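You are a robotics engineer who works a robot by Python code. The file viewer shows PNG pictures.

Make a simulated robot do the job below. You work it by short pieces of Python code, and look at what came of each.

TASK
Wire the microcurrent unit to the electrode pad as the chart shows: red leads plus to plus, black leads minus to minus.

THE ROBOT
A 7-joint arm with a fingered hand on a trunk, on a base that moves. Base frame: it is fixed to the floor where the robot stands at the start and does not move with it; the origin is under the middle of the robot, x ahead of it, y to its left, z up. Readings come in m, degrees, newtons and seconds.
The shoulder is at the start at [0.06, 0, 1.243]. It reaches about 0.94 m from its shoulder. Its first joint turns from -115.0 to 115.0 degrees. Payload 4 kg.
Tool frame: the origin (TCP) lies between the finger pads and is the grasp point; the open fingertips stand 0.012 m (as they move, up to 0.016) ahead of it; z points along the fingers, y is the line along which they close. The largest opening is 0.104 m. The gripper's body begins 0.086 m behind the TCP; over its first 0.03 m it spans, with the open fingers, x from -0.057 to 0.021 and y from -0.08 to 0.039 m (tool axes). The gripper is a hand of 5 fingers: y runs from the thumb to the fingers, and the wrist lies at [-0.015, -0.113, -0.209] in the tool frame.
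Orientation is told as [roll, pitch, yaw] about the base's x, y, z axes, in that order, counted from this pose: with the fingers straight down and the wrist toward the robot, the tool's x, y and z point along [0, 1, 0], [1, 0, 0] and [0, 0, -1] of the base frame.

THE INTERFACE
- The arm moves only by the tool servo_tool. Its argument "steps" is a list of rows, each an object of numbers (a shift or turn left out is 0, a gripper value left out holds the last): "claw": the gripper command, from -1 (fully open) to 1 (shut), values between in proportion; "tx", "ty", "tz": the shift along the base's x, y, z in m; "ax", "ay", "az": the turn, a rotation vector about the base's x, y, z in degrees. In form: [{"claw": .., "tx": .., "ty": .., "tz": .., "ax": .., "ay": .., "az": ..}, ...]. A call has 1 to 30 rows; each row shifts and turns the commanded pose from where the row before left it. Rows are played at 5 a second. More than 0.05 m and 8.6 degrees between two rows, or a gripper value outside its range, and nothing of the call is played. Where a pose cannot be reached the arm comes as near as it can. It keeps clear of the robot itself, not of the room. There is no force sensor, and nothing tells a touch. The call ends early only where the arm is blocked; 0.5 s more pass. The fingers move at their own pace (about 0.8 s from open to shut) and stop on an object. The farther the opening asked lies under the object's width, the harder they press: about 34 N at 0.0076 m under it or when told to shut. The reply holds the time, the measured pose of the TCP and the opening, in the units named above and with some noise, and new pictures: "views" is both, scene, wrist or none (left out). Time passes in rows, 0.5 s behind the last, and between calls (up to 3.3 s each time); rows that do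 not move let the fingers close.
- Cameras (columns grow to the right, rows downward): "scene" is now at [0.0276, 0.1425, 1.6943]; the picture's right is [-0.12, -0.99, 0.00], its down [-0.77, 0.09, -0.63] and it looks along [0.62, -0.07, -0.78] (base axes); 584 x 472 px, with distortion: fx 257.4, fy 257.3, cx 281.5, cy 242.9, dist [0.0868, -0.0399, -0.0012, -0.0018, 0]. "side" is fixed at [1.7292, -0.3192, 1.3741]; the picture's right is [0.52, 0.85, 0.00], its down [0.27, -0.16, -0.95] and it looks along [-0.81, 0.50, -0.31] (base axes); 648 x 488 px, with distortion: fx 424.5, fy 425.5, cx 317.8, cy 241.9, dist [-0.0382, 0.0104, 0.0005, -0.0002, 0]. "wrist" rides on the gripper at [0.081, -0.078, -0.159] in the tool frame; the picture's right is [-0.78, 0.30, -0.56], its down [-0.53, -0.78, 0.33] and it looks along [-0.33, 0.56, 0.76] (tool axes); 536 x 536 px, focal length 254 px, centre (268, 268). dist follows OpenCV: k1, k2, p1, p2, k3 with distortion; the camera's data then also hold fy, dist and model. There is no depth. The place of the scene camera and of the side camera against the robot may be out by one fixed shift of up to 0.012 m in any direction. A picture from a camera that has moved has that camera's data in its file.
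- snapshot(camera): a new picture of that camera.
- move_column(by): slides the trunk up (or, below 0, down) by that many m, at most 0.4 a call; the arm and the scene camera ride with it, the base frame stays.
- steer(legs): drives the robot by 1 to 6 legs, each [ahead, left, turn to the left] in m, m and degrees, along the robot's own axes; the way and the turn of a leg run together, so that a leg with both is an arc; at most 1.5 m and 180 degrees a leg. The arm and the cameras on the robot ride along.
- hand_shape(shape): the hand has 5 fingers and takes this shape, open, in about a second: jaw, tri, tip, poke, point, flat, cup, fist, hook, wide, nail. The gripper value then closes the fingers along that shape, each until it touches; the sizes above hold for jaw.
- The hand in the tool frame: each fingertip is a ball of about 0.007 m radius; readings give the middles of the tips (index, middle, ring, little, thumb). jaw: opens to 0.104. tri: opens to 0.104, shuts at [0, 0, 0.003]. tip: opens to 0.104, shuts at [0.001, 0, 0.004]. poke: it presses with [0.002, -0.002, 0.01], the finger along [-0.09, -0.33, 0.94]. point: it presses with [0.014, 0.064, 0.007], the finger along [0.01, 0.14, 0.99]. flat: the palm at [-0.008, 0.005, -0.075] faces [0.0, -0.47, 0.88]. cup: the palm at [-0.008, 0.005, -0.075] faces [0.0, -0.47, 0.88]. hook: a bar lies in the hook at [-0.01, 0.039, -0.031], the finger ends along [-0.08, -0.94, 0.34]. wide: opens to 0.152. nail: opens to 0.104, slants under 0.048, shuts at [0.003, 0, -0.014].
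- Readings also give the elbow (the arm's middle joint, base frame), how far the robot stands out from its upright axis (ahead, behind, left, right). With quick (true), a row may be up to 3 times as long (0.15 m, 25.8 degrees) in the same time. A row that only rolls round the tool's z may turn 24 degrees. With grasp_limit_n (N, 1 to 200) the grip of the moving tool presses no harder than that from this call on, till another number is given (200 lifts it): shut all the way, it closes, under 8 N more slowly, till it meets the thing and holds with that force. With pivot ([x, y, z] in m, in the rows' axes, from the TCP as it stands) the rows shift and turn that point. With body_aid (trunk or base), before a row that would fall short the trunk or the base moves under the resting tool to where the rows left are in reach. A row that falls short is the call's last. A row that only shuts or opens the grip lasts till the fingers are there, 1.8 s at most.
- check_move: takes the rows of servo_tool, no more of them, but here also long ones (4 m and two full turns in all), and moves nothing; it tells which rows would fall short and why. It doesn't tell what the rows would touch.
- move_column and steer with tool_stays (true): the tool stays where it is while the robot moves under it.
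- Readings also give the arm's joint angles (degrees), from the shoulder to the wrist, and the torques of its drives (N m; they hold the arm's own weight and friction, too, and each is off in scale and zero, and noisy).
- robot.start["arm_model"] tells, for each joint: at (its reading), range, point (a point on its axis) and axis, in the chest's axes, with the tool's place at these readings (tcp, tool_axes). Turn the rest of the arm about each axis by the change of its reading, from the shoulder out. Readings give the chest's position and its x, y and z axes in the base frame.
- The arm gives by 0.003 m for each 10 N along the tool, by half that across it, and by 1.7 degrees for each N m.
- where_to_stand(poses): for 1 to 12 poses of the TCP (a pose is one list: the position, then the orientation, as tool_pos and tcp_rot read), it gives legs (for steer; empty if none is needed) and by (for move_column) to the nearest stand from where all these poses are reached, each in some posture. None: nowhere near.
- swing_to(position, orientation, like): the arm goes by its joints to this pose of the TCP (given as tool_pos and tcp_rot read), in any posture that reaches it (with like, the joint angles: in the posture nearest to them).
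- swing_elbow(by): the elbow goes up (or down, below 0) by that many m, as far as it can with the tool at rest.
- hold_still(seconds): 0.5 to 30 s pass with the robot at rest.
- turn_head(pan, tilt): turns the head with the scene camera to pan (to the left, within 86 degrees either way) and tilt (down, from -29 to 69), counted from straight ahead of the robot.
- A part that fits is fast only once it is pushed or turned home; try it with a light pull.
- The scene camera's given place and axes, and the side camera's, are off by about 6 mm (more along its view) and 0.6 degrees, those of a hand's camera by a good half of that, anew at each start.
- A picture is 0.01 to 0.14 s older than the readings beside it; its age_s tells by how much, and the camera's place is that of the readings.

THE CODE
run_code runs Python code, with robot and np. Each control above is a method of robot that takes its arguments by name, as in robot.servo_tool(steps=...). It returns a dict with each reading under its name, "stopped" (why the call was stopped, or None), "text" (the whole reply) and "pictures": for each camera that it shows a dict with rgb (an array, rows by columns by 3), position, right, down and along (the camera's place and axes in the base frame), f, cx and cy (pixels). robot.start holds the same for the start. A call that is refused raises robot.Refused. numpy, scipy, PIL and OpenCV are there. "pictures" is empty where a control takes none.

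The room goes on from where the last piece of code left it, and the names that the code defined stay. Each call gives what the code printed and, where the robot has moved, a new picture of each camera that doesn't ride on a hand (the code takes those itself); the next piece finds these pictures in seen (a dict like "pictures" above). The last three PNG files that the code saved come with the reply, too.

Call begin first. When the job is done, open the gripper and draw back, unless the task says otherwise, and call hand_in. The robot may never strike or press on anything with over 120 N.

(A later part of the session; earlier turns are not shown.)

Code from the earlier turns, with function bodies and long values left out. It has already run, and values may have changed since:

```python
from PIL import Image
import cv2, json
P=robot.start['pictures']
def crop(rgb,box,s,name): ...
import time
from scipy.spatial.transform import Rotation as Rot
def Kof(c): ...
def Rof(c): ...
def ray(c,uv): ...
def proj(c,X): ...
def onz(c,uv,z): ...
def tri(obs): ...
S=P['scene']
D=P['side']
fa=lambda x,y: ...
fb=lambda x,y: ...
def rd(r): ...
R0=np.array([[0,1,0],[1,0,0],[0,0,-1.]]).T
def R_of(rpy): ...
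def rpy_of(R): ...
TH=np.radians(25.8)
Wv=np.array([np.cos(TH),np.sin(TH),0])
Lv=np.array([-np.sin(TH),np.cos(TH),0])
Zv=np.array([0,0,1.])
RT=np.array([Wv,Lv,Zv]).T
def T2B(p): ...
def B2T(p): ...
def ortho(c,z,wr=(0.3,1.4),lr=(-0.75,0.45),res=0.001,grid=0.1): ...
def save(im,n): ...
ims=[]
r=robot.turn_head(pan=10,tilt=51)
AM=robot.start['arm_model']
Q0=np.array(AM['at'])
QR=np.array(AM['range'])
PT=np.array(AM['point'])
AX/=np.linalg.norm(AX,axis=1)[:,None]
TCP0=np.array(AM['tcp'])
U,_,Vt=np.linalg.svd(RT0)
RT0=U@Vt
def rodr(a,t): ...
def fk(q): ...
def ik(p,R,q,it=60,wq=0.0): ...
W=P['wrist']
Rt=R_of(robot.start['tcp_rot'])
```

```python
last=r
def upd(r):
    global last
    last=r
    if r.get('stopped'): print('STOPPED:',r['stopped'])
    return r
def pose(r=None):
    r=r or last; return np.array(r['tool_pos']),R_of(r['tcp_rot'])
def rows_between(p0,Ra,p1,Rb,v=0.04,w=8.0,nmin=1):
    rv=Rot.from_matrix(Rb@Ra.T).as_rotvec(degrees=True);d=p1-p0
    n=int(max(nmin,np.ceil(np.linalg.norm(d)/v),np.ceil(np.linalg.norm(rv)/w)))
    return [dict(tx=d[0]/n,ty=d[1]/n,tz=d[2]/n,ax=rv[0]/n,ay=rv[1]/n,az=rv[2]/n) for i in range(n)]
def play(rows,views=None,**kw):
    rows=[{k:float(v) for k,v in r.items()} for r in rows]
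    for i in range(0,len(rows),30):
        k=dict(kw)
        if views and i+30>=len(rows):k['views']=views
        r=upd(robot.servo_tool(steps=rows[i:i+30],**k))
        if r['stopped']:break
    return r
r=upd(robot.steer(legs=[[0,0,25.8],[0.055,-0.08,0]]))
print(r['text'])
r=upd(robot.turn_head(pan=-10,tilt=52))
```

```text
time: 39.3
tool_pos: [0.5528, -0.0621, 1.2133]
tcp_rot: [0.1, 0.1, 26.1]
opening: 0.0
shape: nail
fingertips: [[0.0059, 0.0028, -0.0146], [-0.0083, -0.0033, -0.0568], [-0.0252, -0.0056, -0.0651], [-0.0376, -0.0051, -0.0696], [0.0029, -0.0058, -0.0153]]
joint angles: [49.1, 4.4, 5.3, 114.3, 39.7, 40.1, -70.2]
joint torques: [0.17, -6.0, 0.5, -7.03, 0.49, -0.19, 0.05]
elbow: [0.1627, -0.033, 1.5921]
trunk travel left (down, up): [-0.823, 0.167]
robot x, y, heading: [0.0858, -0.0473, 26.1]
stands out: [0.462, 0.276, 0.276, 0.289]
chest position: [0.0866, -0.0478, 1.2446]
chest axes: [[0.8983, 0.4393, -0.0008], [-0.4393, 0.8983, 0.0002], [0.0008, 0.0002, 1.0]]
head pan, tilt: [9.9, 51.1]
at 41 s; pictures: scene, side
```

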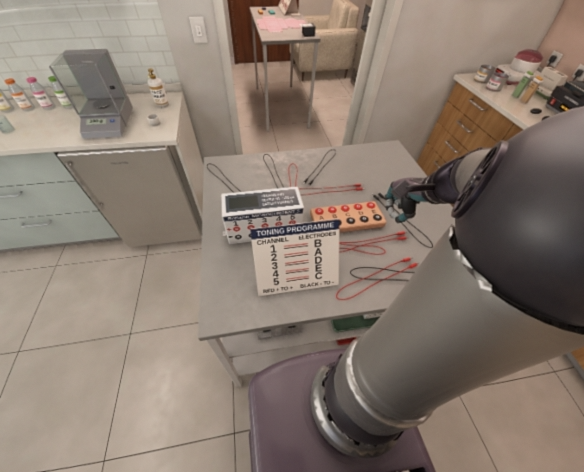

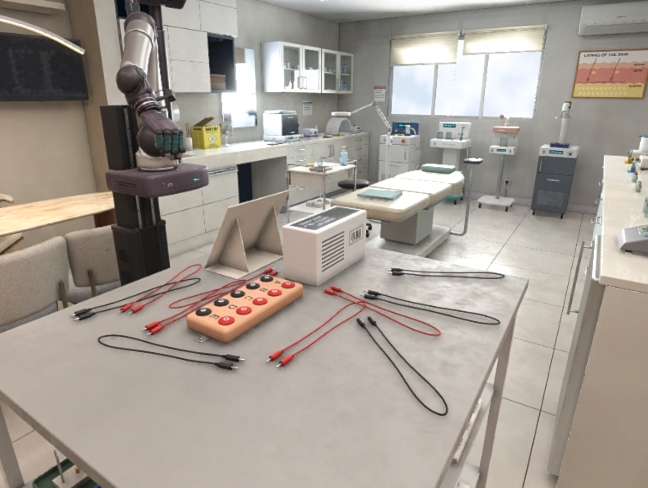

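```python
def ori(yaw,phi=0,pitch=0,roll=0):
    # table-frame tool axes; a plug lies along cos(phi)*x+sin(phi)*z, heading yaw, nose down by pitch, rolled about itself
    p=np.array([np.cos(np.radians(yaw)),np.sin(np.radians(yaw)),0]);a=np.radians(phi+0.0)
    z=np.sin(a)*p-np.cos(a)*Zv;x=np.cos(a)*p+np.sin(a)*Zv;y=np.cross(z,x)
    R=np.array([x,y,z]).T
    R=rodr(p,np.radians(roll))@R
    return rodr(np.cross(Zv,p),np.radians(pitch))@R
def tpose(r=None):
    p,R=pose(r);return B2T(p),RT.T@R
def tcam(c):
    c=dict(c)
    for k in('position','right','down','along'):c[k]=B2T(c[k])
    return c
def go(p=None,R=None,claw=None,v=0.04,w=8.0,views=None,settle=0,check=False,**kw):
    p0,Ra=pose()
    p1=p0 if p is None else T2B(p);Rb=Ra if R is None else RT@R
    rows=rows_between(p0,Ra,p1,Rb,v,w)
    if check:
        return robot.check_move(steps=[{k:float(v) for k,v in r.items()} for r in rows[:30]])['text']
    if claw is not None: rows[0]['claw']=claw
    rows+=[{'tx':0}]*settle
    r=play(rows,views=views,**kw)
    e=np.linalg.norm(np.array(r['tool_pos'])-p1);ea=np.degrees(Rot.from_matrix(R_of(r['tcp_rot'])@Rb.T).magnitude())
    if e>0.003 or ea>1.5: print('  off target %.4f m %.1f deg'%(e,ea),r['joint angles'])
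    return r
def snap(cam='wrist'):
    r=robot.snapshot(camera=cam); c=r['pictures'][cam]
    return c,r
c,rr=snap();print(rr.keys());print(rr['text'])
robot.hand_shape(shape='tip')
survey=[]
def shot(lst=None):
    c,rr=snap(); c=dict(c); c['tp']=np.array(last['tool_pos']);c['tR']=R_of(last['tcp_rot']);c['q']=last['joint angles']
    if lst is not None: lst.append(c)
    return c
for p,R in [([0.62,-0.45,1.15],ori(90,0)),([0.75,-0.40,1.15],ori(90,0)),([0.75,-0.20,1.2],ori(90,0)),([0.70,-0.1,1.2],ori(45,10))]:
    print(go(p,R,check=True))
    r=go(p,R,claw=0.5,settle=1);shot(survey);print(tpose()[0],r['joint angles'])
save(np.vstack([np.hstack([survey[0]['rgb'],survey[1]['rgb']]),np.hstack([survey[2]['rgb'],survey[3]['rgb']])]),'a.png')
```

```text
dict_keys(['stopped', 'text', 'taken', 'pictures'])
taken
every row is in reach
fingertips at the last pose, as now bent (base frame): [[0.806, -0.109, 1.148], [0.754, -0.143, 1.199], [0.758, -0.16, 1.209], [0.762, -0.17, 1.214], [0.701, -0.16, 1.149]]
  off target 0.0031 m 0.3 deg [46.4, 40.4, 2.7, 74.4, 35.3, 42.6, -66.2]
[ 0.621  -0.4492  1.1528] [46.4, 40.4, 2.7, 74.4, 35.3, 42.6, -66.2]
every row is in reach
fingertips at the last pose, as now bent (base frame): [[0.866, -0.025, 1.144], [0.849, -0.044, 1.195], [0.853, -0.06, 1.203], [0.857, -0.07, 1.21], [0.83, -0.043, 1.145]]
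[ 0.7491 -0.401   1.1496] [32.6, 53.0, -1.5, 52.8, 29.5, 45.5, -48.3]
every row is in reach
fingertips at the last pose, as now bent (base frame): [[0.779, 0.156, 1.195], [0.762, 0.137, 1.246], [0.766, 0.122, 1.254], [0.77, 0.111, 1.261], [0.743, 0.138, 1.196]]
[ 0.7501 -0.1988  1.2007] [9.4, 35.9, -8.7, 74.1, 23.9, 35.9, -30.1]
every row is in reach
fingertips at the last pose, as now bent (base frame): [[0.692, 0.208, 1.194], [0.664, 0.199, 1.243], [0.656, 0.184, 1.248], [0.651, 0.173, 1.253], [0.654, 0.222, 1.195]]
[ 0.6985 -0.1012  1.1981] [-36.9, 33.8, -48.8, 90.7, 9.7, 32.1, 43.0]
at 53 s; pictures: scene, side, a.png
```

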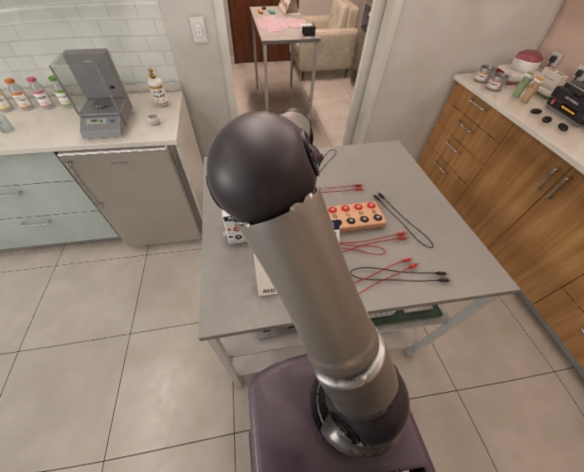

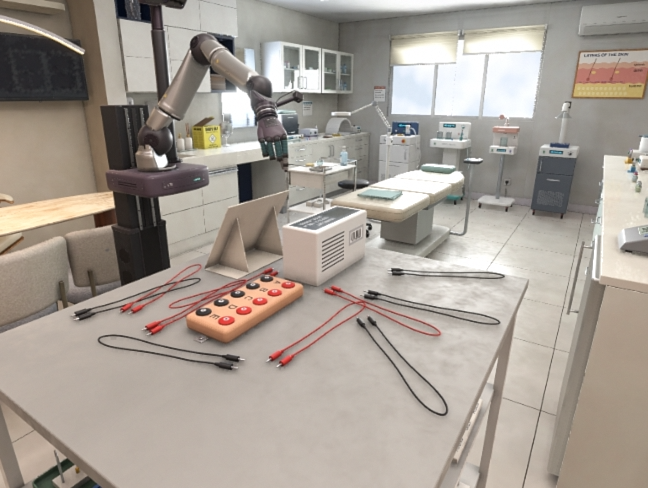

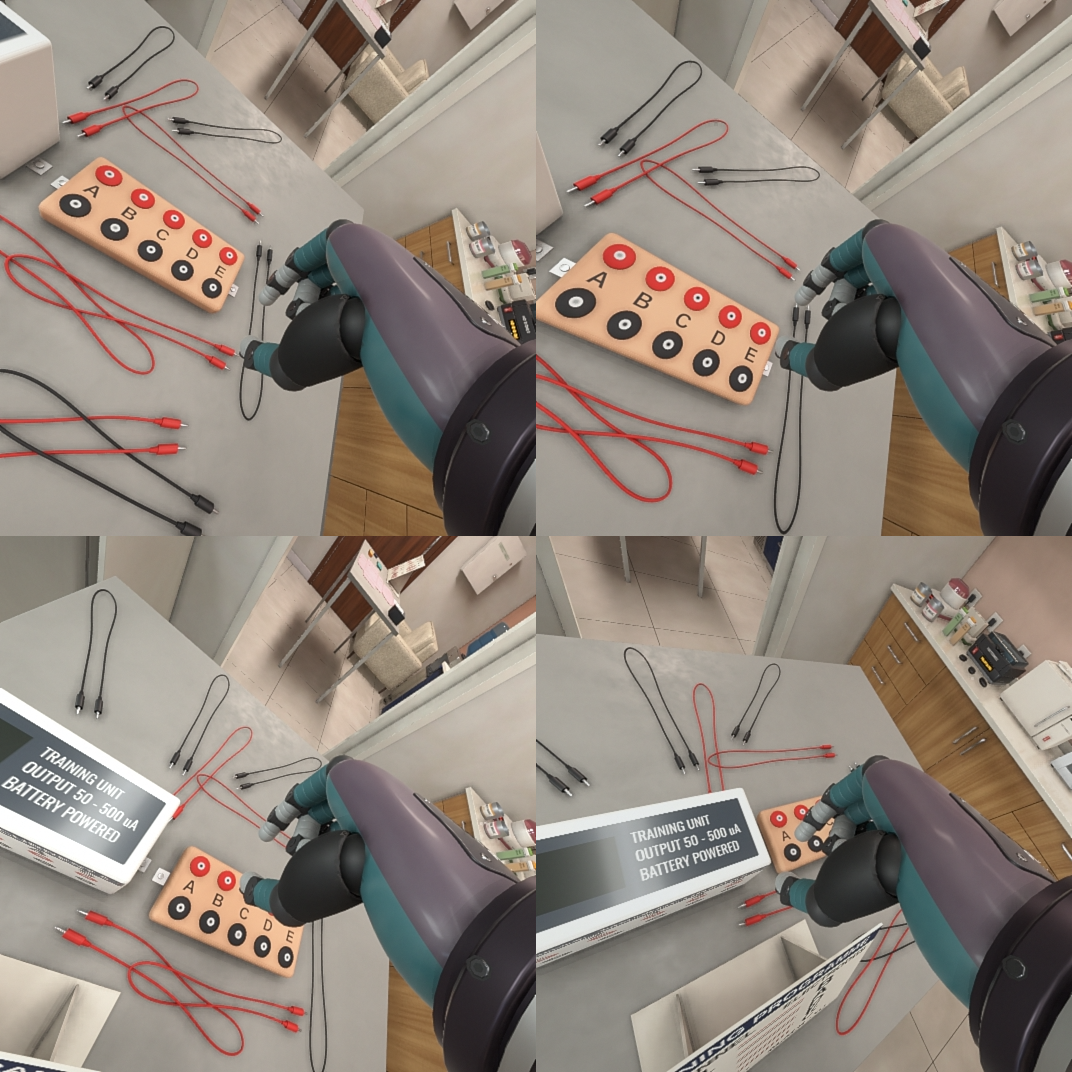

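```python
for p,R in [([0.76,-0.36,1.15],ori(90,0)),([0.78,-0.42,1.02],ori(90,0)),([0.80,-0.36,1.0],ori(90,0)),([0.82,-0.36,1.04],ori(60,0)),([0.82,-0.42,1.04],ori(110,20)),([0.82,-0.40,1.04],ori(120,-20)),([0.80,-0.48,1.0],ori(90,0,roll=0))]:
    r=go(p,R,settle=2);c=shot(survey);print(tpose()[0],r['joint angles'],r['chest position'],c['tR'].T@(c['position']-c['tp']))
save(np.vstack([np.hstack([c['rgb'] for c in survey[5:8]]),np.hstack([c['rgb'] for c in survey[8:11]])]),'a.png')
```

```text
[ 0.7617 -0.3592  1.1502] [30.3, 50.8, 2.1, 56.6, 23.9, 41.8, -42.6] [0.0882, -0.0462, 1.2434] [ 0.0815 -0.0772 -0.1591]
[ 0.7795 -0.4214  1.0192] [34.9, 70.1, 4.9, 42.2, 24.4, 38.8, -49.5] [0.0885, -0.0465, 1.2434] [ 0.0803 -0.0788 -0.1584]
[ 0.7999 -0.3575  1.0004] [29.0, 68.9, 3.3, 47.8, 26.3, 32.8, -47.2] [0.0869, -0.0476, 1.2418] [ 0.0791 -0.0784 -0.1587]
[ 0.8203 -0.3596  1.039 ] [12.8, 67.2, -23.2, 47.4, 23.9, 31.6, -1.0] [0.0869, -0.0471, 1.2418] [ 0.0813 -0.0779 -0.1613]
  off target 0.0254 m 23.0 deg [32.0, 87.6, -1.1, 3.7, 29.5, 64.3, -33.2]
[ 0.8204 -0.3946  1.0398] [32.0, 87.6, -1.1, 3.7, 29.5, 64.3, -33.2] [0.0871, -0.0478, 1.2418] [ 0.0805 -0.077  -0.1601]
[ 0.8196 -0.4012  1.0393] [32.2, 70.6, 6.9, 38.6, 27.4, 39.8, -84.8] [0.087, -0.0477, 1.2418] [ 0.0794 -0.0785 -0.1606]
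[ 0.7981 -0.478   1.0012] [36.3, 89.7, -1.9, 5.6, 27.5, 55.5, -45.1] [0.0871, -0.048, 1.2418] [ 0.0809 -0.0768 -0.1592]
at 66 s; pictures: scene, side, a.png
```

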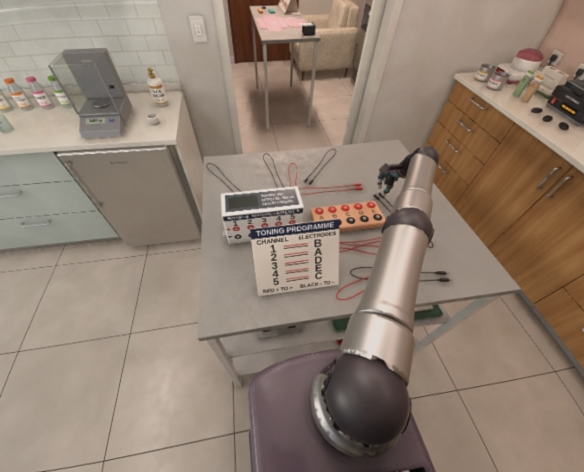

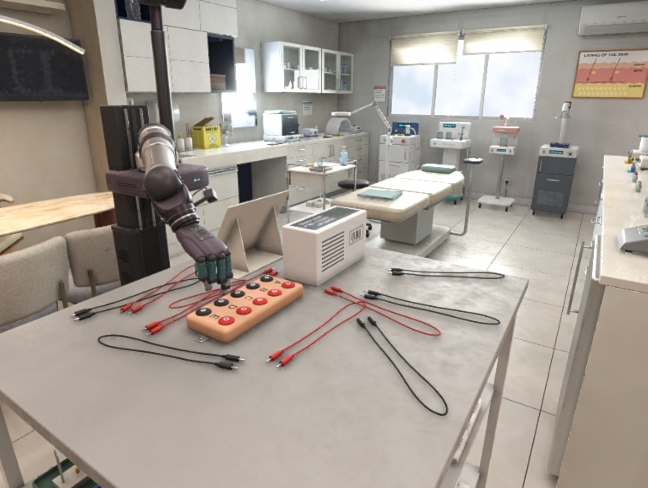

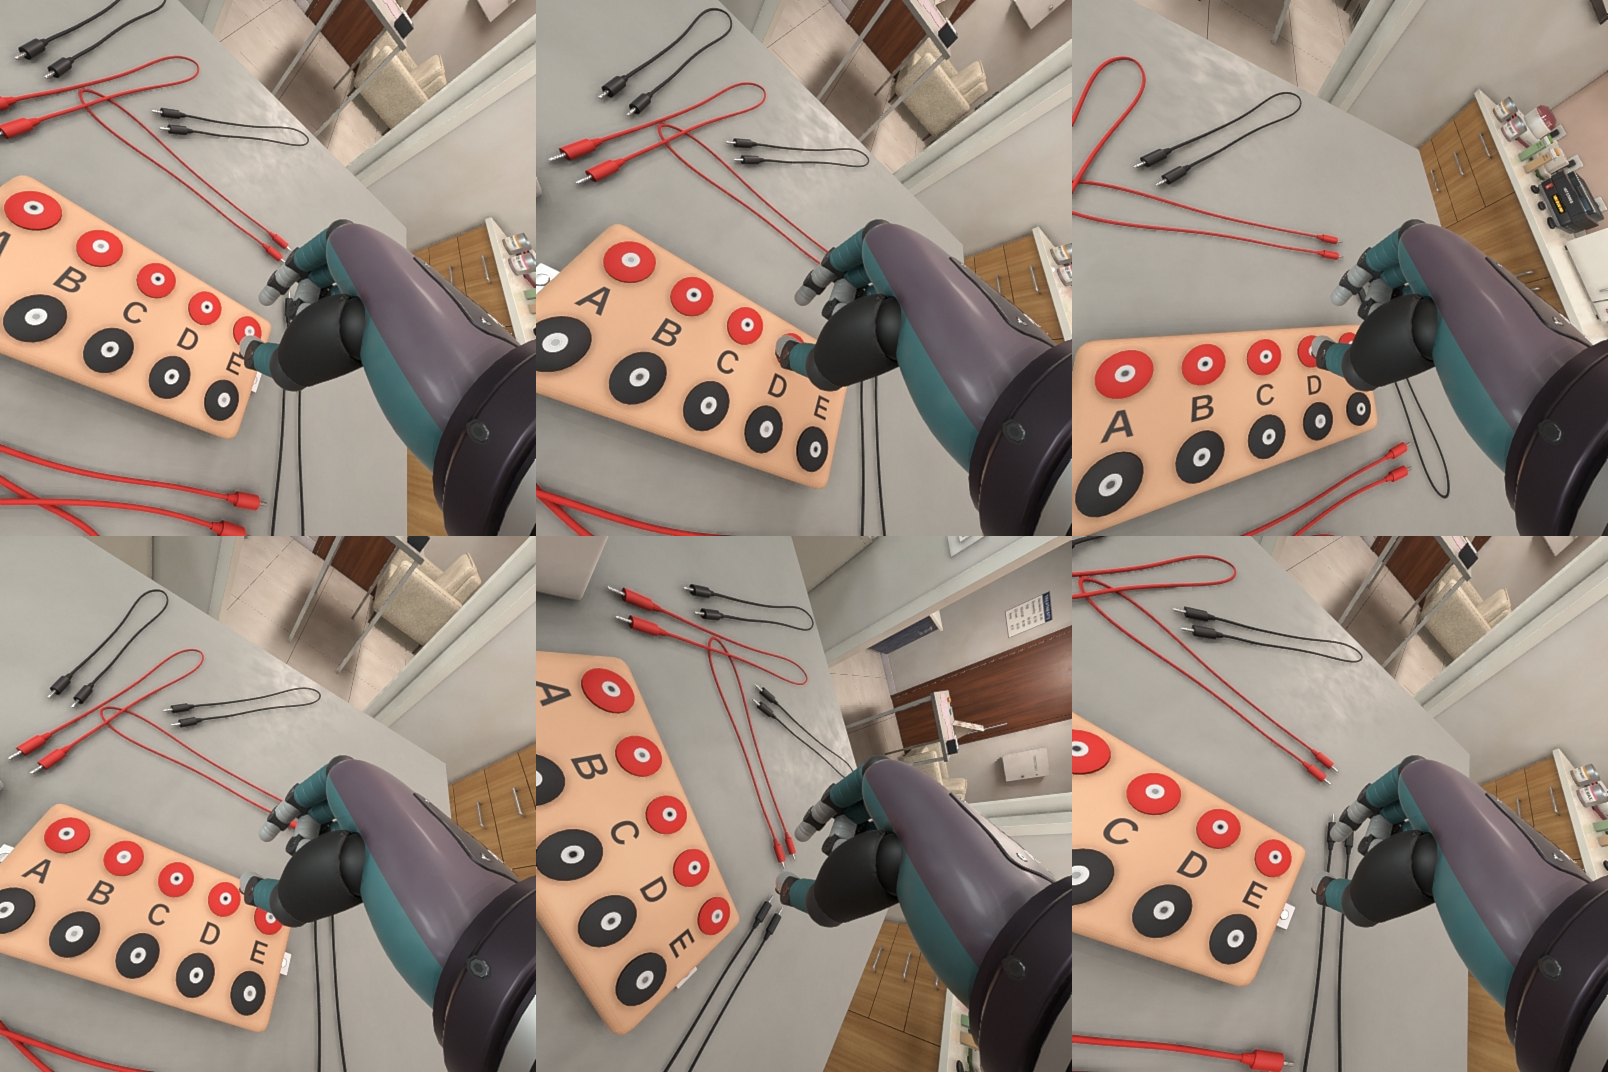

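```python
t0=time.time()
cs=[snap()[0] for i in range(8)]
print(time.time()-t0)
for c in cs: print(c['position'],c['along'],c['age_s'])
t0=time.time()
for i in range(6):
    r=upd(robot.hold_still(seconds=0.5));print(r['time'],r['tool_pos'],r['tcp_rot'],r['joint angles'],r['chest position'],r['opening'])
print(time.time()-t0)
print(np.abs(cs[0]['rgb'].astype(float)-cs[1]['rgb']).mean())
crop(survey[9]['rgb'],(50,20,210,120),7,'a.png');crop(survey[10]['rgb'],(40,230,240,450),5,'b.png')
```

```text
4.854755163192749
[ 0.8206 -0.0436  1.1593] [ 0.6513 -0.0634 -0.7562] 0.036
[ 0.8206 -0.0436  1.1593] [ 0.6513 -0.0634 -0.7562] 0.036
[ 0.8206 -0.0436  1.1593] [ 0.6513 -0.0634 -0.7562] 0.036
[ 0.8206 -0.0436  1.1593] [ 0.6513 -0.0634 -0.7562] 0.036
[ 0.8206 -0.0436  1.1593] [ 0.6513 -0.0634 -0.7562] 0.036
[ 0.8206 -0.0436  1.1593] [ 0.6513 -0.0634 -0.7562] 0.036
[ 0.8206 -0.0436  1.1593] [ 0.6513 -0.0634 -0.7562] 0.036
[ 0.8206 -0.0436  1.1593] [ 0.6513 -0.0634 -0.7562] 0.036
66.8 [0.9267, -0.083, 1.0012] [-0.2, -0.6, 25.7] [36.2, 89.6, -1.9, 5.7, 27.5, 55.5, -45.2] [0.0871, -0.048, 1.2418] 0.0252
67.3 [0.9267, -0.083, 1.0013] [-0.2, -0.6, 25.7] [36.2, 89.6, -1.9, 5.7, 27.5, 55.5, -45.2] [0.0871, -0.048, 1.2418] 0.0252
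67.8 [0.9267, -0.083, 1.0013] [-0.2, -0.6, 25.7] [36.2, 89.6, -1.9, 5.7, 27.5, 55.5, -45.2] [0.0871, -0.048, 1.2418] 0.0252
68.3 [0.9267, -0.083, 1.0012] [-0.2, -0.6, 25.7] [36.2, 89.6, -1.9, 5.7, 27.5, 55.5, -45.2] [0.0871, -0.048, 1.2418] 0.0252
68.8 [0.9267, -0.083, 1.0013] [-0.2, -0.6, 25.7] [36.2, 89.6, -1.9, 5.7, 27.5, 55.5, -45.2] [0.0871, -0.048, 1.2418] 0.0252
69.3 [0.9267, -0.083, 1.0012] [-0.2, -0.6, 25.7] [36.2, 89.6, -1.9, 5.7, 27.5, 55.5, -45.2] [0.0871, -0.048, 1.2418] 0.0252
3.0139708518981934
1.171163770698745
at 69 s; pictures: scene, side, a.png, b.png
```

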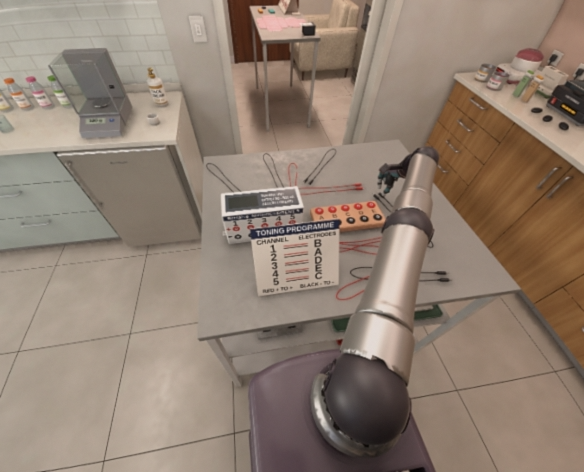

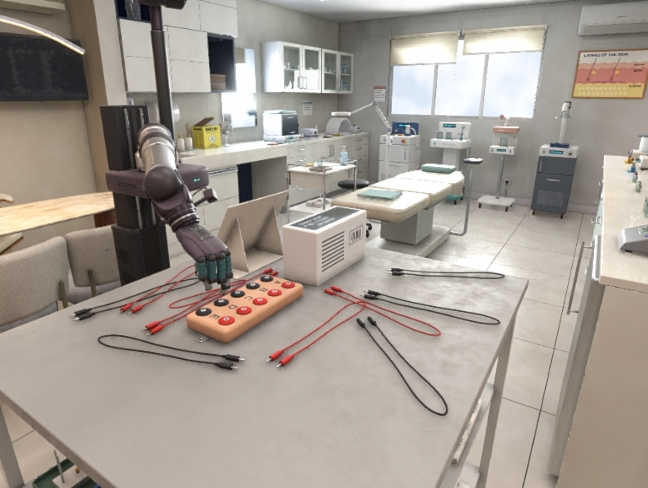

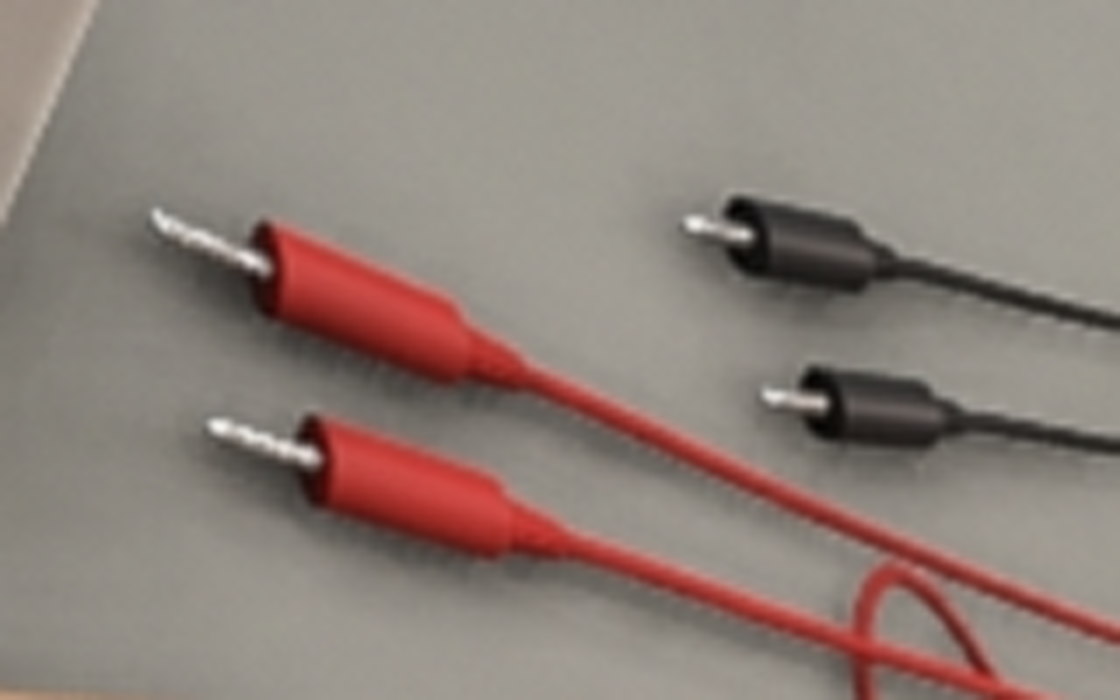

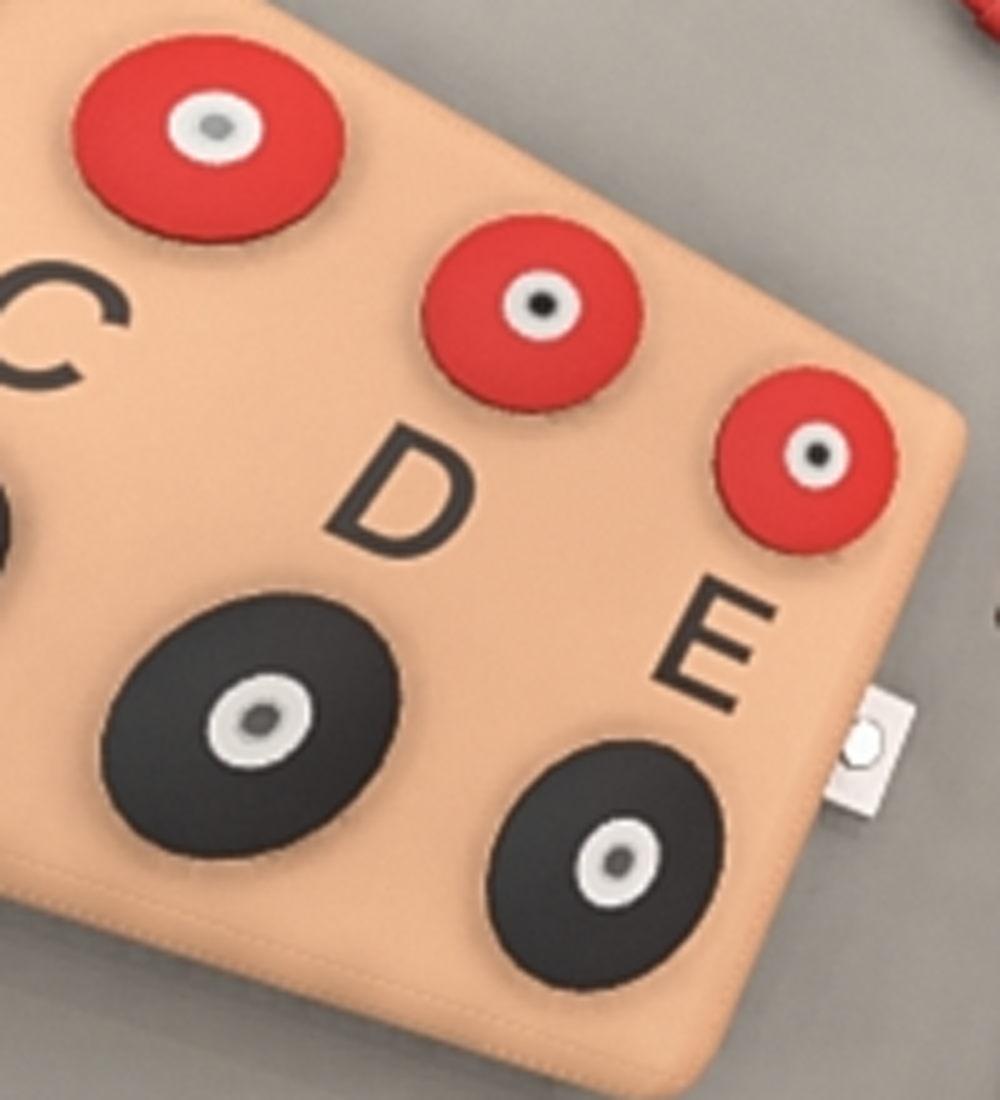

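```python
from scipy.optimize import least_squares
from scipy import ndimage as ndi
def pj(c,X):
    Y=(np.atleast_2d(X)-c['position'])@Rof(c).T
    return np.stack([c['f']*Y[:,0]/Y[:,2]+c['cx'],c['f']*Y[:,1]/Y[:,2]+c['cy']],-1)
def patch(c,X,e1,e2,half,res):
    s=np.arange(-half,half+res/2,res);a,b=np.meshgrid(s,s)
    uv=pj(c,X+a.reshape(-1,1)*e1+b.reshape(-1,1)*e2).reshape(len(s),len(s),2).astype(np.float32)
    return cv2.remap(c['rgb'],uv[...,0],uv[...,1],cv2.INTER_CUBIC),s
def find_ring(c,X,e1,e2,half=0.016,ro=0.0063,res=0.00025):
    im,s=patch(c,X,e1,e2,half,res)
    g=im[...,1:].astype(np.float32).mean(-1)
    n=int(0.0095/res);yy,xx=np.mgrid[-n:n+1,-n:n+1]*res;rr=np.hypot(xx,yy)
    T=np.clip((ro-rr)/0.001+0.5,0,1).astype(np.float32);M=((rr>0.0042)&(rr<0.0092)).astype(np.float32)
    T=(T-(T*M).sum()/M.sum())*M
    num=cv2.matchTemplate(g,T,cv2.TM_CCORR);m1=cv2.matchTemplate(g,M,cv2.TM_CCORR);m2=cv2.matchTemplate(g*g,M,cv2.TM_CCORR)
    sc=num/np.sqrt(np.maximum(m2-m1*m1/M.sum(),1e3)*(T*T).sum())
    j,i=np.unravel_index(sc.argmax(),sc.shape)
    if not(0<i<sc.shape[1]-1 and 0<j<sc.shape[0]-1):return None,0
    di=0.5*(sc[j,i-1]-sc[j,i+1])/(sc[j,i-1]-2*sc[j,i]+sc[j,i+1]);dj=0.5*(sc[j-1,i]-sc[j+1,i])/(sc[j-1,i]-2*sc[j,i]+sc[j+1,i])
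    return X+(s[0]+(i+di+n)*res)*e1+(s[0]+(j+dj+n)*res)*e2,float(sc[j,i])
EW,EL,EZ=np.eye(3)
c=tcam(survey[10]);c6=tcam(survey[6]);c1=tcam(survey[1])
print(tri([(c,(40+618/5,230+861/5)),(c6,(815-536,449)),(c1,(741-536,379))]))
print(tri([(c6,(631-536,260)),(c1,(619-536,255)),(tcam(survey[7]),(1125-1072,373))]))
```

```text
(array([ 0.7253, -0.4568,  0.9253]), [0.000739075336414064, 0.0010526553789389002, 0.001778255866869367])
(array([ 0.802 , -0.2309,  0.9164]), [0.00174664873369667, 0.0008028335843902706, 0.000962499060778576])
at 69 s; pictures: none, as the robot has not moved
```

```python
PAD={}
for i,n in enumerate('ABCDE'):
    PAD[n+'+']=np.array([0.801,-0.231-0.0565*i,0.922]);PAD[n+'-']=np.array([0.727,-0.231-0.0565*i,0.922])
def handmask_uv(uv): return uv[0]>232 and uv[1]>215 and (uv[0]>250 or uv[1]>320)
obs=[]
for k,c in enumerate(survey):
    ct=tcam(c)
    for n,X in PAD.items():
        uv=pj(ct,X)[0]
        if not(12<uv[0]<524 and 12<uv[1]<524):continue
        Y,sc=find_ring(ct,X,EW,EL,half=0.022)
        if Y is not None and sc>0.9: obs.append((k,n,pj(ct,Y)[0],sc))
print(len(obs),np.bincount([o[0] for o in obs]))
CP0=np.array([0.081,-0.078,-0.159])
CR0=np.mean([Rof(c)@c['tR'] for c in survey],0);U,_,Vt=np.linalg.svd(CR0);CR0=U@Vt
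print(np.mean([c['tR'].T@(c['position']-c['tp']) for c in survey],0),np.std([c['tR'].T@(c['position']-c['tp']) for c in survey],0))
print([np.round(Rot.from_matrix(Rof(c)@c['tR']@CR0.T).as_rotvec(degrees=True),2) for c in survey])
def toolpose_of(c):
    # mean of the two readings (tool, camera), table frame
    Rc=Rof(c).T@CR0;pc=c['position']-Rc@CP0
    R=Rot.from_matrix([Rc,c['tR']]).mean().as_matrix()
    return B2T((pc+c['tp'])/2),RT.T@R
def bundle(views,obs,pts,sp=0.0005,sr=0.1,spx=0.25,verbose=True):
    names=sorted({o[1] for o in obs});nv=len(views);TP=[toolpose_of(c) for c in views]
    x0=np.r_[np.zeros(7),np.zeros(6*nv),np.concatenate([pts[n] for n in names])]
    ki=np.array([o[0] for o in obs]);ni=np.array([names.index(o[1]) for o in obs]);uv=np.array([o[2] for o in obs])
    tp=np.array([t[0] for t in TP]);tR=np.array([t[1] for t in TP])
    def f(x):
        cp=CP0+x[:3];cr=Rot.from_rotvec(x[3:6]).as_matrix()@CR0;ff=254.2*(1+x[6])
        d=x[7:7+6*nv].reshape(nv,6);X=x[7+6*nv:].reshape(-1,3)
        R=Rot.from_rotvec(d[:,3:]).as_matrix()@tR;p=tp+d[:,:3]
        Y=(np.einsum('nji,nj->ni',R[ki],X[ni]-p[ki])-cp)@cr.T
        e=(ff*Y[:,:2]/Y[:,2:]+268-uv)/spx
        return np.r_[e.ravel(),(d[:,:3]/sp).ravel(),(d[:,3:]/np.radians(sr)).ravel(),x[:3]/0.003,x[3:6]/np.radians(0.5),x[6]/0.003]
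    s=least_squares(f,x0,loss='soft_l1',f_scale=2,x_scale=1e-3)
    x=s.x;cov=np.linalg.inv(s.jac.T@s.jac)
    e=s.fun[:2*len(obs)].reshape(-1,2)*spx
    if verbose:
        print('rms px',np.sqrt((e**2).mean()),'max',np.abs(e).max());print('dpos mm',x[:3]*1e3,'drot',np.degrees(x[3:6]),'f',x[6]);print('sd',np.sqrt(np.diag(cov))[:7]*1e3)
        d=x[7:7+6*nv].reshape(nv,6);print('view sd mm',d[:,:3].std(0)*1e3,np.degrees(d[:,3:].std(0)))
    return x,dict(zip(names,x[7+6*nv:].reshape(-1,3))),e
x,pts,e=bundle(survey,obs,PAD)
for n in pts:print(n,pts[n])
```

```text
85 [10 10  7  4  9  8  8  8  8  8  5]
[ 0.0809 -0.0783 -0.1593] [0.001  0.001  0.0009]
[array([-0.06,  0.09,  0.11]), array([-0.09, -0.12,  0.  ]), array([-0.01, -0.06, -0.04]), array([ 0.03, -0.03, -0.03]), array([-0.02, -0.05, -0.01]), array([0.01, 0.1 , 0.04]), array([-0.09,  0.06, -0.08]), array([-0.  ,  0.01,  0.08]), array([-0.03,  0.03, -0.04]), array([-0.02, -0.02,  0.05]), array([ 0.29, -0.01, -0.07])]
rms px 0.03238681038537241 max 0.09785146451440596
dpos mm [-3.2998  4.4752  0.465 ] drot [ 0.0519 -0.0352 -0.2018] f 0.0008833638104357401
sd [0.8175 1.071  1.5782 1.6727 1.7961 2.5813 2.1654]
view sd mm [0.2421 0.2849 0.1704] [0.032  0.0274 0.0239]
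A+ [ 0.8046 -0.2362  0.9252]
A- [ 0.7324 -0.2355  0.9252]
B+ [ 0.804  -0.2922  0.925 ]
B- [ 0.7319 -0.2915  0.9252]
C+ [ 0.8035 -0.3482  0.9251]
C- [ 0.7314 -0.3476  0.9252]
D+ [ 0.803  -0.4043  0.925 ]
D- [ 0.7308 -0.4036  0.9252]
E+ [ 0.8023 -0.4602  0.9252]
E- [ 0.7302 -0.4597  0.9252]
at 69 s; pictures: none, as the robot has not moved
```

```python
TH=np.radians(25.22)
Wv=np.array([np.cos(TH),np.sin(TH),0]);Lv=np.array([-np.sin(TH),np.cos(TH),0]);RTold=RT.copy()
RT=np.array([Wv,Lv,Zv]).T
PAD={n:B2T(RTold@p) for n,p in pts.items()}
CP=CP0+x[:3];CR=Rot.from_rotvec(x[3:6]).as_matrix()@CR0;CF=254.2
def camfrom(p,R,rgb=None):
    A=CR@R.T
    return dict(position=p+R@CP,right=A[0],down=A[1],along=A[2],f=CF,cx=268.,cy=268.,rgb=rgb,p=p,R=R)
def cal(c): return camfrom(*toolpose_of(c),c['rgb'])
class Unreach(Exception):pass
def fl(rows):return [{k:float(v) for k,v in r.items()} for r in rows]
def go(p=None,R=None,claw=None,v=0.04,w=8.0,settle=1,check=True,**kw):
    p0,Ra=pose()
    p1=p0 if p is None else T2B(p);Rb=Ra if R is None else RT@R
    rows=rows_between(p0,Ra,p1,Rb,v,w)
    if check:
        t=robot.check_move(steps=fl(rows if len(rows)<=30 else rows_between(p0,Ra,p1,Rb,1,1000,30)))['text']
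        if 'every row is in reach' not in t: raise Unreach(t)
    if claw is not None: rows[0]['claw']=claw
    rows+=[{'tx':0}]*settle
    r=play(rows,**kw)
    e=np.linalg.norm(np.array(r['tool_pos'])-p1);ea=np.degrees(Rot.from_matrix(R_of(r['tcp_rot'])@Rb.T).magnitude())
    if e>0.003 or ea>1.5: print('  off target %.4f m %.1f deg'%(e,ea),r['joint angles'])
    return r
def grid(ims,n,name,s=1):
    ims=[i['rgb'] if isinstance(i,dict) else i for i in ims]
    while len(ims)%n: ims=ims+[np.zeros_like(ims[0])]
    im=np.vstack([np.hstack(ims[i:i+n]) for i in range(0,len(ims),n)])
    if s!=1: im=cv2.resize(im,None,fx=s,fy=s,interpolation=cv2.INTER_CUBIC if s>1 else cv2.INTER_AREA)
    save(im,name)
n0=len(survey)
for p,R in [([0.72,-0.45,1.2],ori(90,0)),([0.72,-0.35,1.2],ori(10,30)),([0.66,-0.25,1.22],ori(0,45)),([0.6,0.0,1.22],ori(0,45)),([0.6,0.12,1.22],ori(-10,30)),([0.58,0.0,1.22],ori(60,0))]:
    try:r=go(p,R,settle=2)
    except Unreach as ex: print(ex);continue
    c=shot(survey);print(tpose()[0],r['joint angles'],r['elbow'])
grid(survey[n0:],3,'a.png')
```

```text
[ 0.7205 -0.4517  1.2013] [38.4, 52.6, -2.4, 44.8, 29.5, 56.2, -49.7] [0.4111, -0.0826, 1.4559]
[ 0.7201 -0.3509  1.1984] [-12.1, 43.8, -53.3, 85.0, 34.4, 23.4, 46.1] [0.3299, 0.1288, 1.4951]
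[ 0.6629 -0.2497  1.2204] [-45.2, 41.5, -73.9, 109.2, 38.3, 9.8, 66.4] [0.2122, 0.2, 1.5065]
  off target 0.0039 m 0.3 deg [-88.7, 69.9, -97.5, 112.1, 37.9, 39.9, 97.0]
[ 0.5991 -0.0036  1.2211] [-88.7, 69.9, -97.5, 112.1, 37.9, 39.9, 97.0] [-0.0004, 0.2783, 1.3628]
  off target 0.0037 m 0.2 deg [-82.8, 72.6, -95.2, 82.0, 31.1, 78.3, 111.8]
[0.6004 0.123  1.2179] [-82.8, 72.6, -95.2, 82.0, 31.1, 78.3, 111.8] [0.0318, 0.2927, 1.3472]
[0.5787 0.0017 1.2209] [-80.9, 33.1, -82.7, 106.4, 16.2, 38.2, 29.6] [0.0828, 0.1628, 1.5337]
at 83 s; pictures: scene, side, a.png
```

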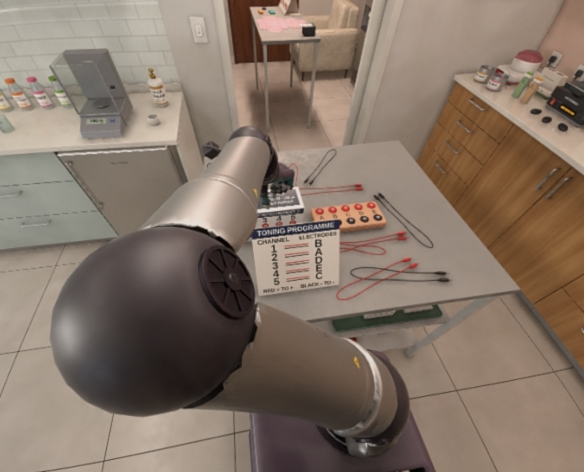

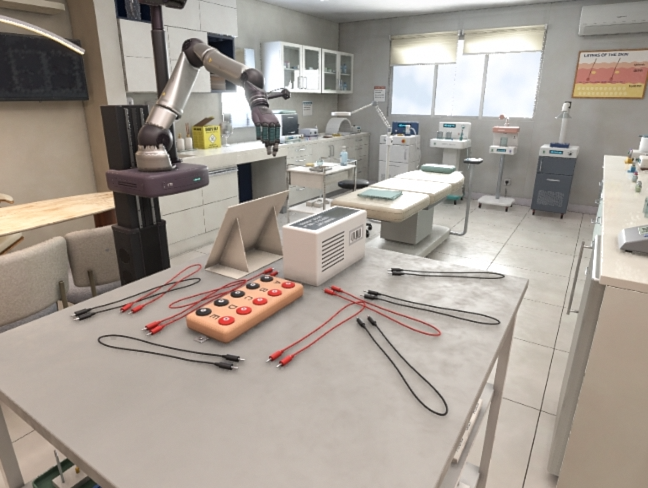

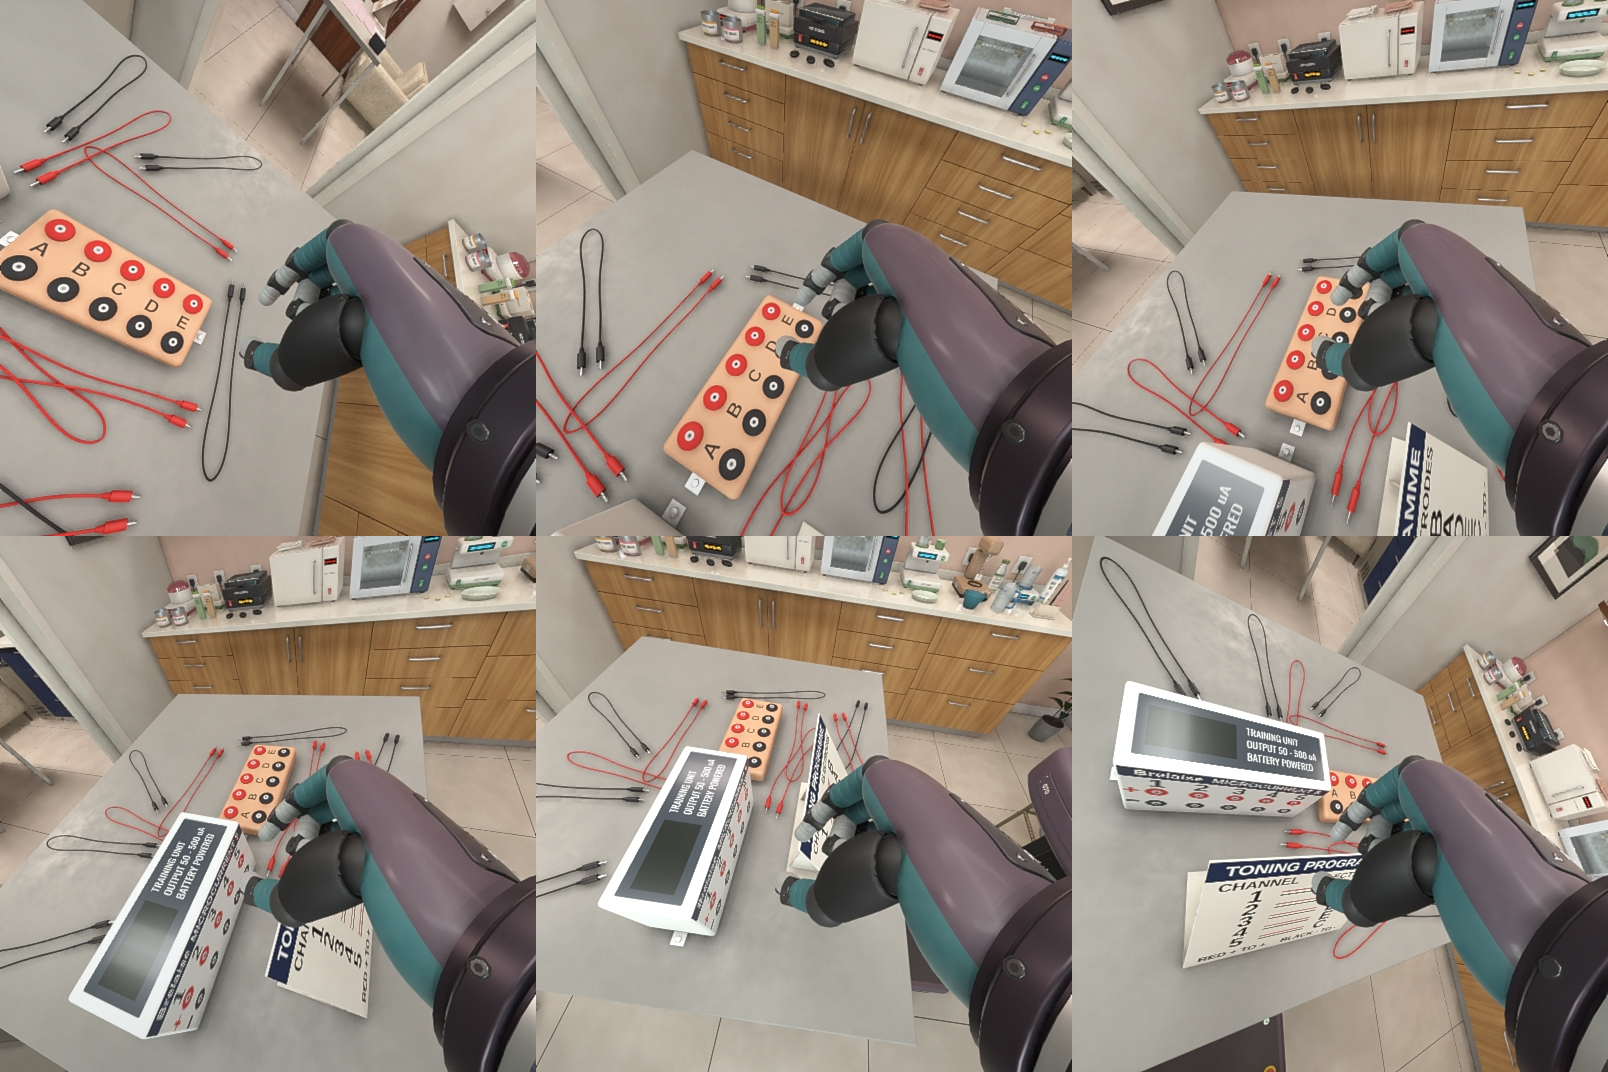

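```python
def collect(views,PTS,e1=EW,e2=EL,half=0.014,thr=0.92,**kw):
    obs=[]
    for k,c in enumerate(views):
        ct=cal(c)
        for n,X in PTS.items():
            uv=pj(ct,X)[0]
            if not(12<uv[0]<524 and 12<uv[1]<524):continue
            dist=np.linalg.norm(X-ct['position'])
            if dist>0.55 or abs(np.cross(e1,e2)@(X-ct['position']))/dist<0.35:continue
            Y,sc=find_ring(ct,X,e1,e2,half=half,**kw)
            if Y is not None and sc>thr: obs.append((k,n,pj(ct,Y)[0],sc))
    return obs
obs=collect(survey,PAD);print(np.bincount([o[0] for o in obs]))
x,pts,e=bundle(survey,obs,PAD)
PAD=pts;CP=CP0+x[:3];CR=Rot.from_rotvec(x[3:6]).as_matrix()@CR0;CF=254.2*(1+x[6])
for n in pts:print(n,pts[n])
V=[cal(c) for c in survey]
print('chart top left',tri([(V[16],(1220-1072,861-536)),(V[14],(281,982-536))]))
print('chart bottom left',onz(V[16],(1184-1072,967-536),0.893),onz(V[14],(367,1017-536),0.893))
print('chart base back left',onz(V[3],(632-536,1015-536),0.893),'back right',onz(V[3],(806-536,921-536),0.893),onz(V[2],(121,991-536),0.893))
print('chart top right',tri([(V[3],(882-536,925-536)),(V[13],(1410-1072,423)),(V[15],(820-536,714-536))]))
print('table',[onz(V[14],uv,0.89) for uv in [(177,694-536),(420,697-536)]],onz(V[15],(916-536,1045-536),0.89),onz(V[1],(882-536,520),0.89),onz(V[0],(325,520),0.89))
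print('plug tip',tri([(V[9],(50+155/7,20+214/7)),(V[6],(550-536,159)),(V[8],(10,755-536))]))
```

```text
[10 10  6  4  9  8  8  8  8  8  5 10  9  6]
rms px 0.035772472945480784 max 0.14975163841057793
dpos mm [-3.2243  4.5881  0.6951] drot [ 0.0277 -0.0719 -0.1892] f 0.0012725551959555288
sd [0.7014 0.8093 1.2622 1.5059 1.5734 2.1892 1.983 ]
view sd mm [0.212  0.2343 0.1438] [0.0332 0.0255 0.0245]
A+ [ 0.8072 -0.2282  0.925 ]
A- [ 0.7351 -0.2282  0.925 ]
B+ [ 0.8072 -0.2842  0.9249]
B- [ 0.7351 -0.2842  0.925 ]
C+ [ 0.8073 -0.3402  0.925 ]
C- [ 0.7352 -0.3403  0.9251]
D+ [ 0.8073 -0.3962  0.9249]
D- [ 0.7352 -0.3963  0.9251]
E+ [ 0.8074 -0.4522  0.925 ]
E- [ 0.7352 -0.4523  0.9251]
chart top left (array([0.578 , 0.0668, 1.169 ]), [0.0078910872994414, 0.007891087299441187])
chart bottom left [0.4774 0.0631 0.893 ] [0.4741 0.0629 0.893 ]
chart base back left [0.6123 0.0603 0.893 ] back right [ 0.6085 -0.2148  0.893 ] [ 0.615  -0.2145  0.893 ]
chart top right (array([ 0.5944, -0.2154,  1.0953]), [0.0013169091184405475, 0.0006994035190310007, 0.000976550006905805])
table [array([ 1.3074, -0.7981,  0.89  ]), array([ 0.372, -0.799,  0.89 ])] [0.3753 0.2575 0.89  ] [ 0.6273 -0.8113  0.89  ] [ 0.4882 -0.8193  0.89  ]
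plug tip (array([ 0.8692, -0.1101,  0.8793]), [0.0006173600641673385, 0.0015230835835088074, 0.0015662096709051743])
at 83 s; pictures: none, as the robot has not moved
```

```python
def orthoT(c,z,wr,lr,res=0.001,grid=0.05):
    ws=np.arange(wr[1],wr[0],-res); ls=np.arange(lr[1],lr[0],-res)
    Lg,Wg=np.meshgrid(ls,ws);X=np.stack([Wg,Lg,np.full_like(Wg,z)],-1).reshape(-1,3)
    Y=(X-c['position'])@Rof(c).T
    xn=Y[:,0]/Y[:,2];yn=Y[:,1]/Y[:,2]
    k1,k2,p1,p2,k3=c.get('dist',np.zeros(5));r2=xn*xn+yn*yn;f=1+k1*r2+k2*r2*r2
    u=c['f']*(xn*f+2*p1*xn*yn+p2*(r2+2*xn*xn))+c['cx'];v=c.get('fy',c['f'])*(yn*f+p1*(r2+2*yn*yn)+2*p2*xn*yn)+c['cy']
    bad=(Y[:,2]<=0.01)|(r2>2.6);u[bad]=-9
    im=cv2.remap(c['rgb'],u.reshape(Wg.shape).astype(np.float32),v.reshape(Wg.shape).astype(np.float32),cv2.INTER_CUBIC)
    if grid:
        wg=np.arange(np.ceil(wr[0]/grid),wr[1]/grid)*grid;lg=np.arange(np.ceil(lr[0]/grid),lr[1]/grid)*grid
        for w in wg:
            y=int(round((wr[1]-w)/res));cv2.putText(im,'%.2f'%w,(2,y-2),0,0.4,(0,0,255),1)
            for l in lg: cv2.drawMarker(im,(int(round((lr[1]-l)/res)),y),(0,90,255),cv2.MARKER_CROSS,7,1)
        for l in lg: cv2.putText(im,'%.2f'%l,(int(round((lr[1]-l)/res))-16,12),0,0.4,(0,0,255),1)
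    return im
def zscan(views,wr,lr,zs):
    out=[]
    for z in zs:
        A=[orthoT(c,z,wr,lr,0.0005,0).astype(np.float32) for c in views]
        A=[a[...,1]-cv2.GaussianBlur(a[...,1],(0,0),10) for a in A];A=np.array([a/a.std() for a in A])
        out.append((A.mean(0)**2).mean())
    return zs[np.argmax(out)],max(out)
zs=np.arange(0.88,0.91,0.0005)
print(zscan([V[i] for i in (1,4,5,6,8,9,11,12)],(0.93,1.02),(-0.33,-0.2),zs))
print(zscan([V[i] for i in (0,1,2,4,11)],(0.58,0.66),(-0.42,-0.33),zs))
print(zscan([V[i] for i in (1,4,6,8,9)],(0.87,0.91),(-0.15,-0.09),zs))
grid([orthoT(V[i],0.896,(0.84,0.93),(-0.17,-0.08),0.0002,0.01) for i in (4,6,8,9,1,13)],3,'a.png')
```

```text
(np.float64(0.8824999999999997), np.float32(0.89385784))
(np.float64(0.8854999999999994), np.float32(0.9265311))
(np.float64(0.8884999999999991), np.float32(0.7935421))
at 83 s; pictures: a.png
```

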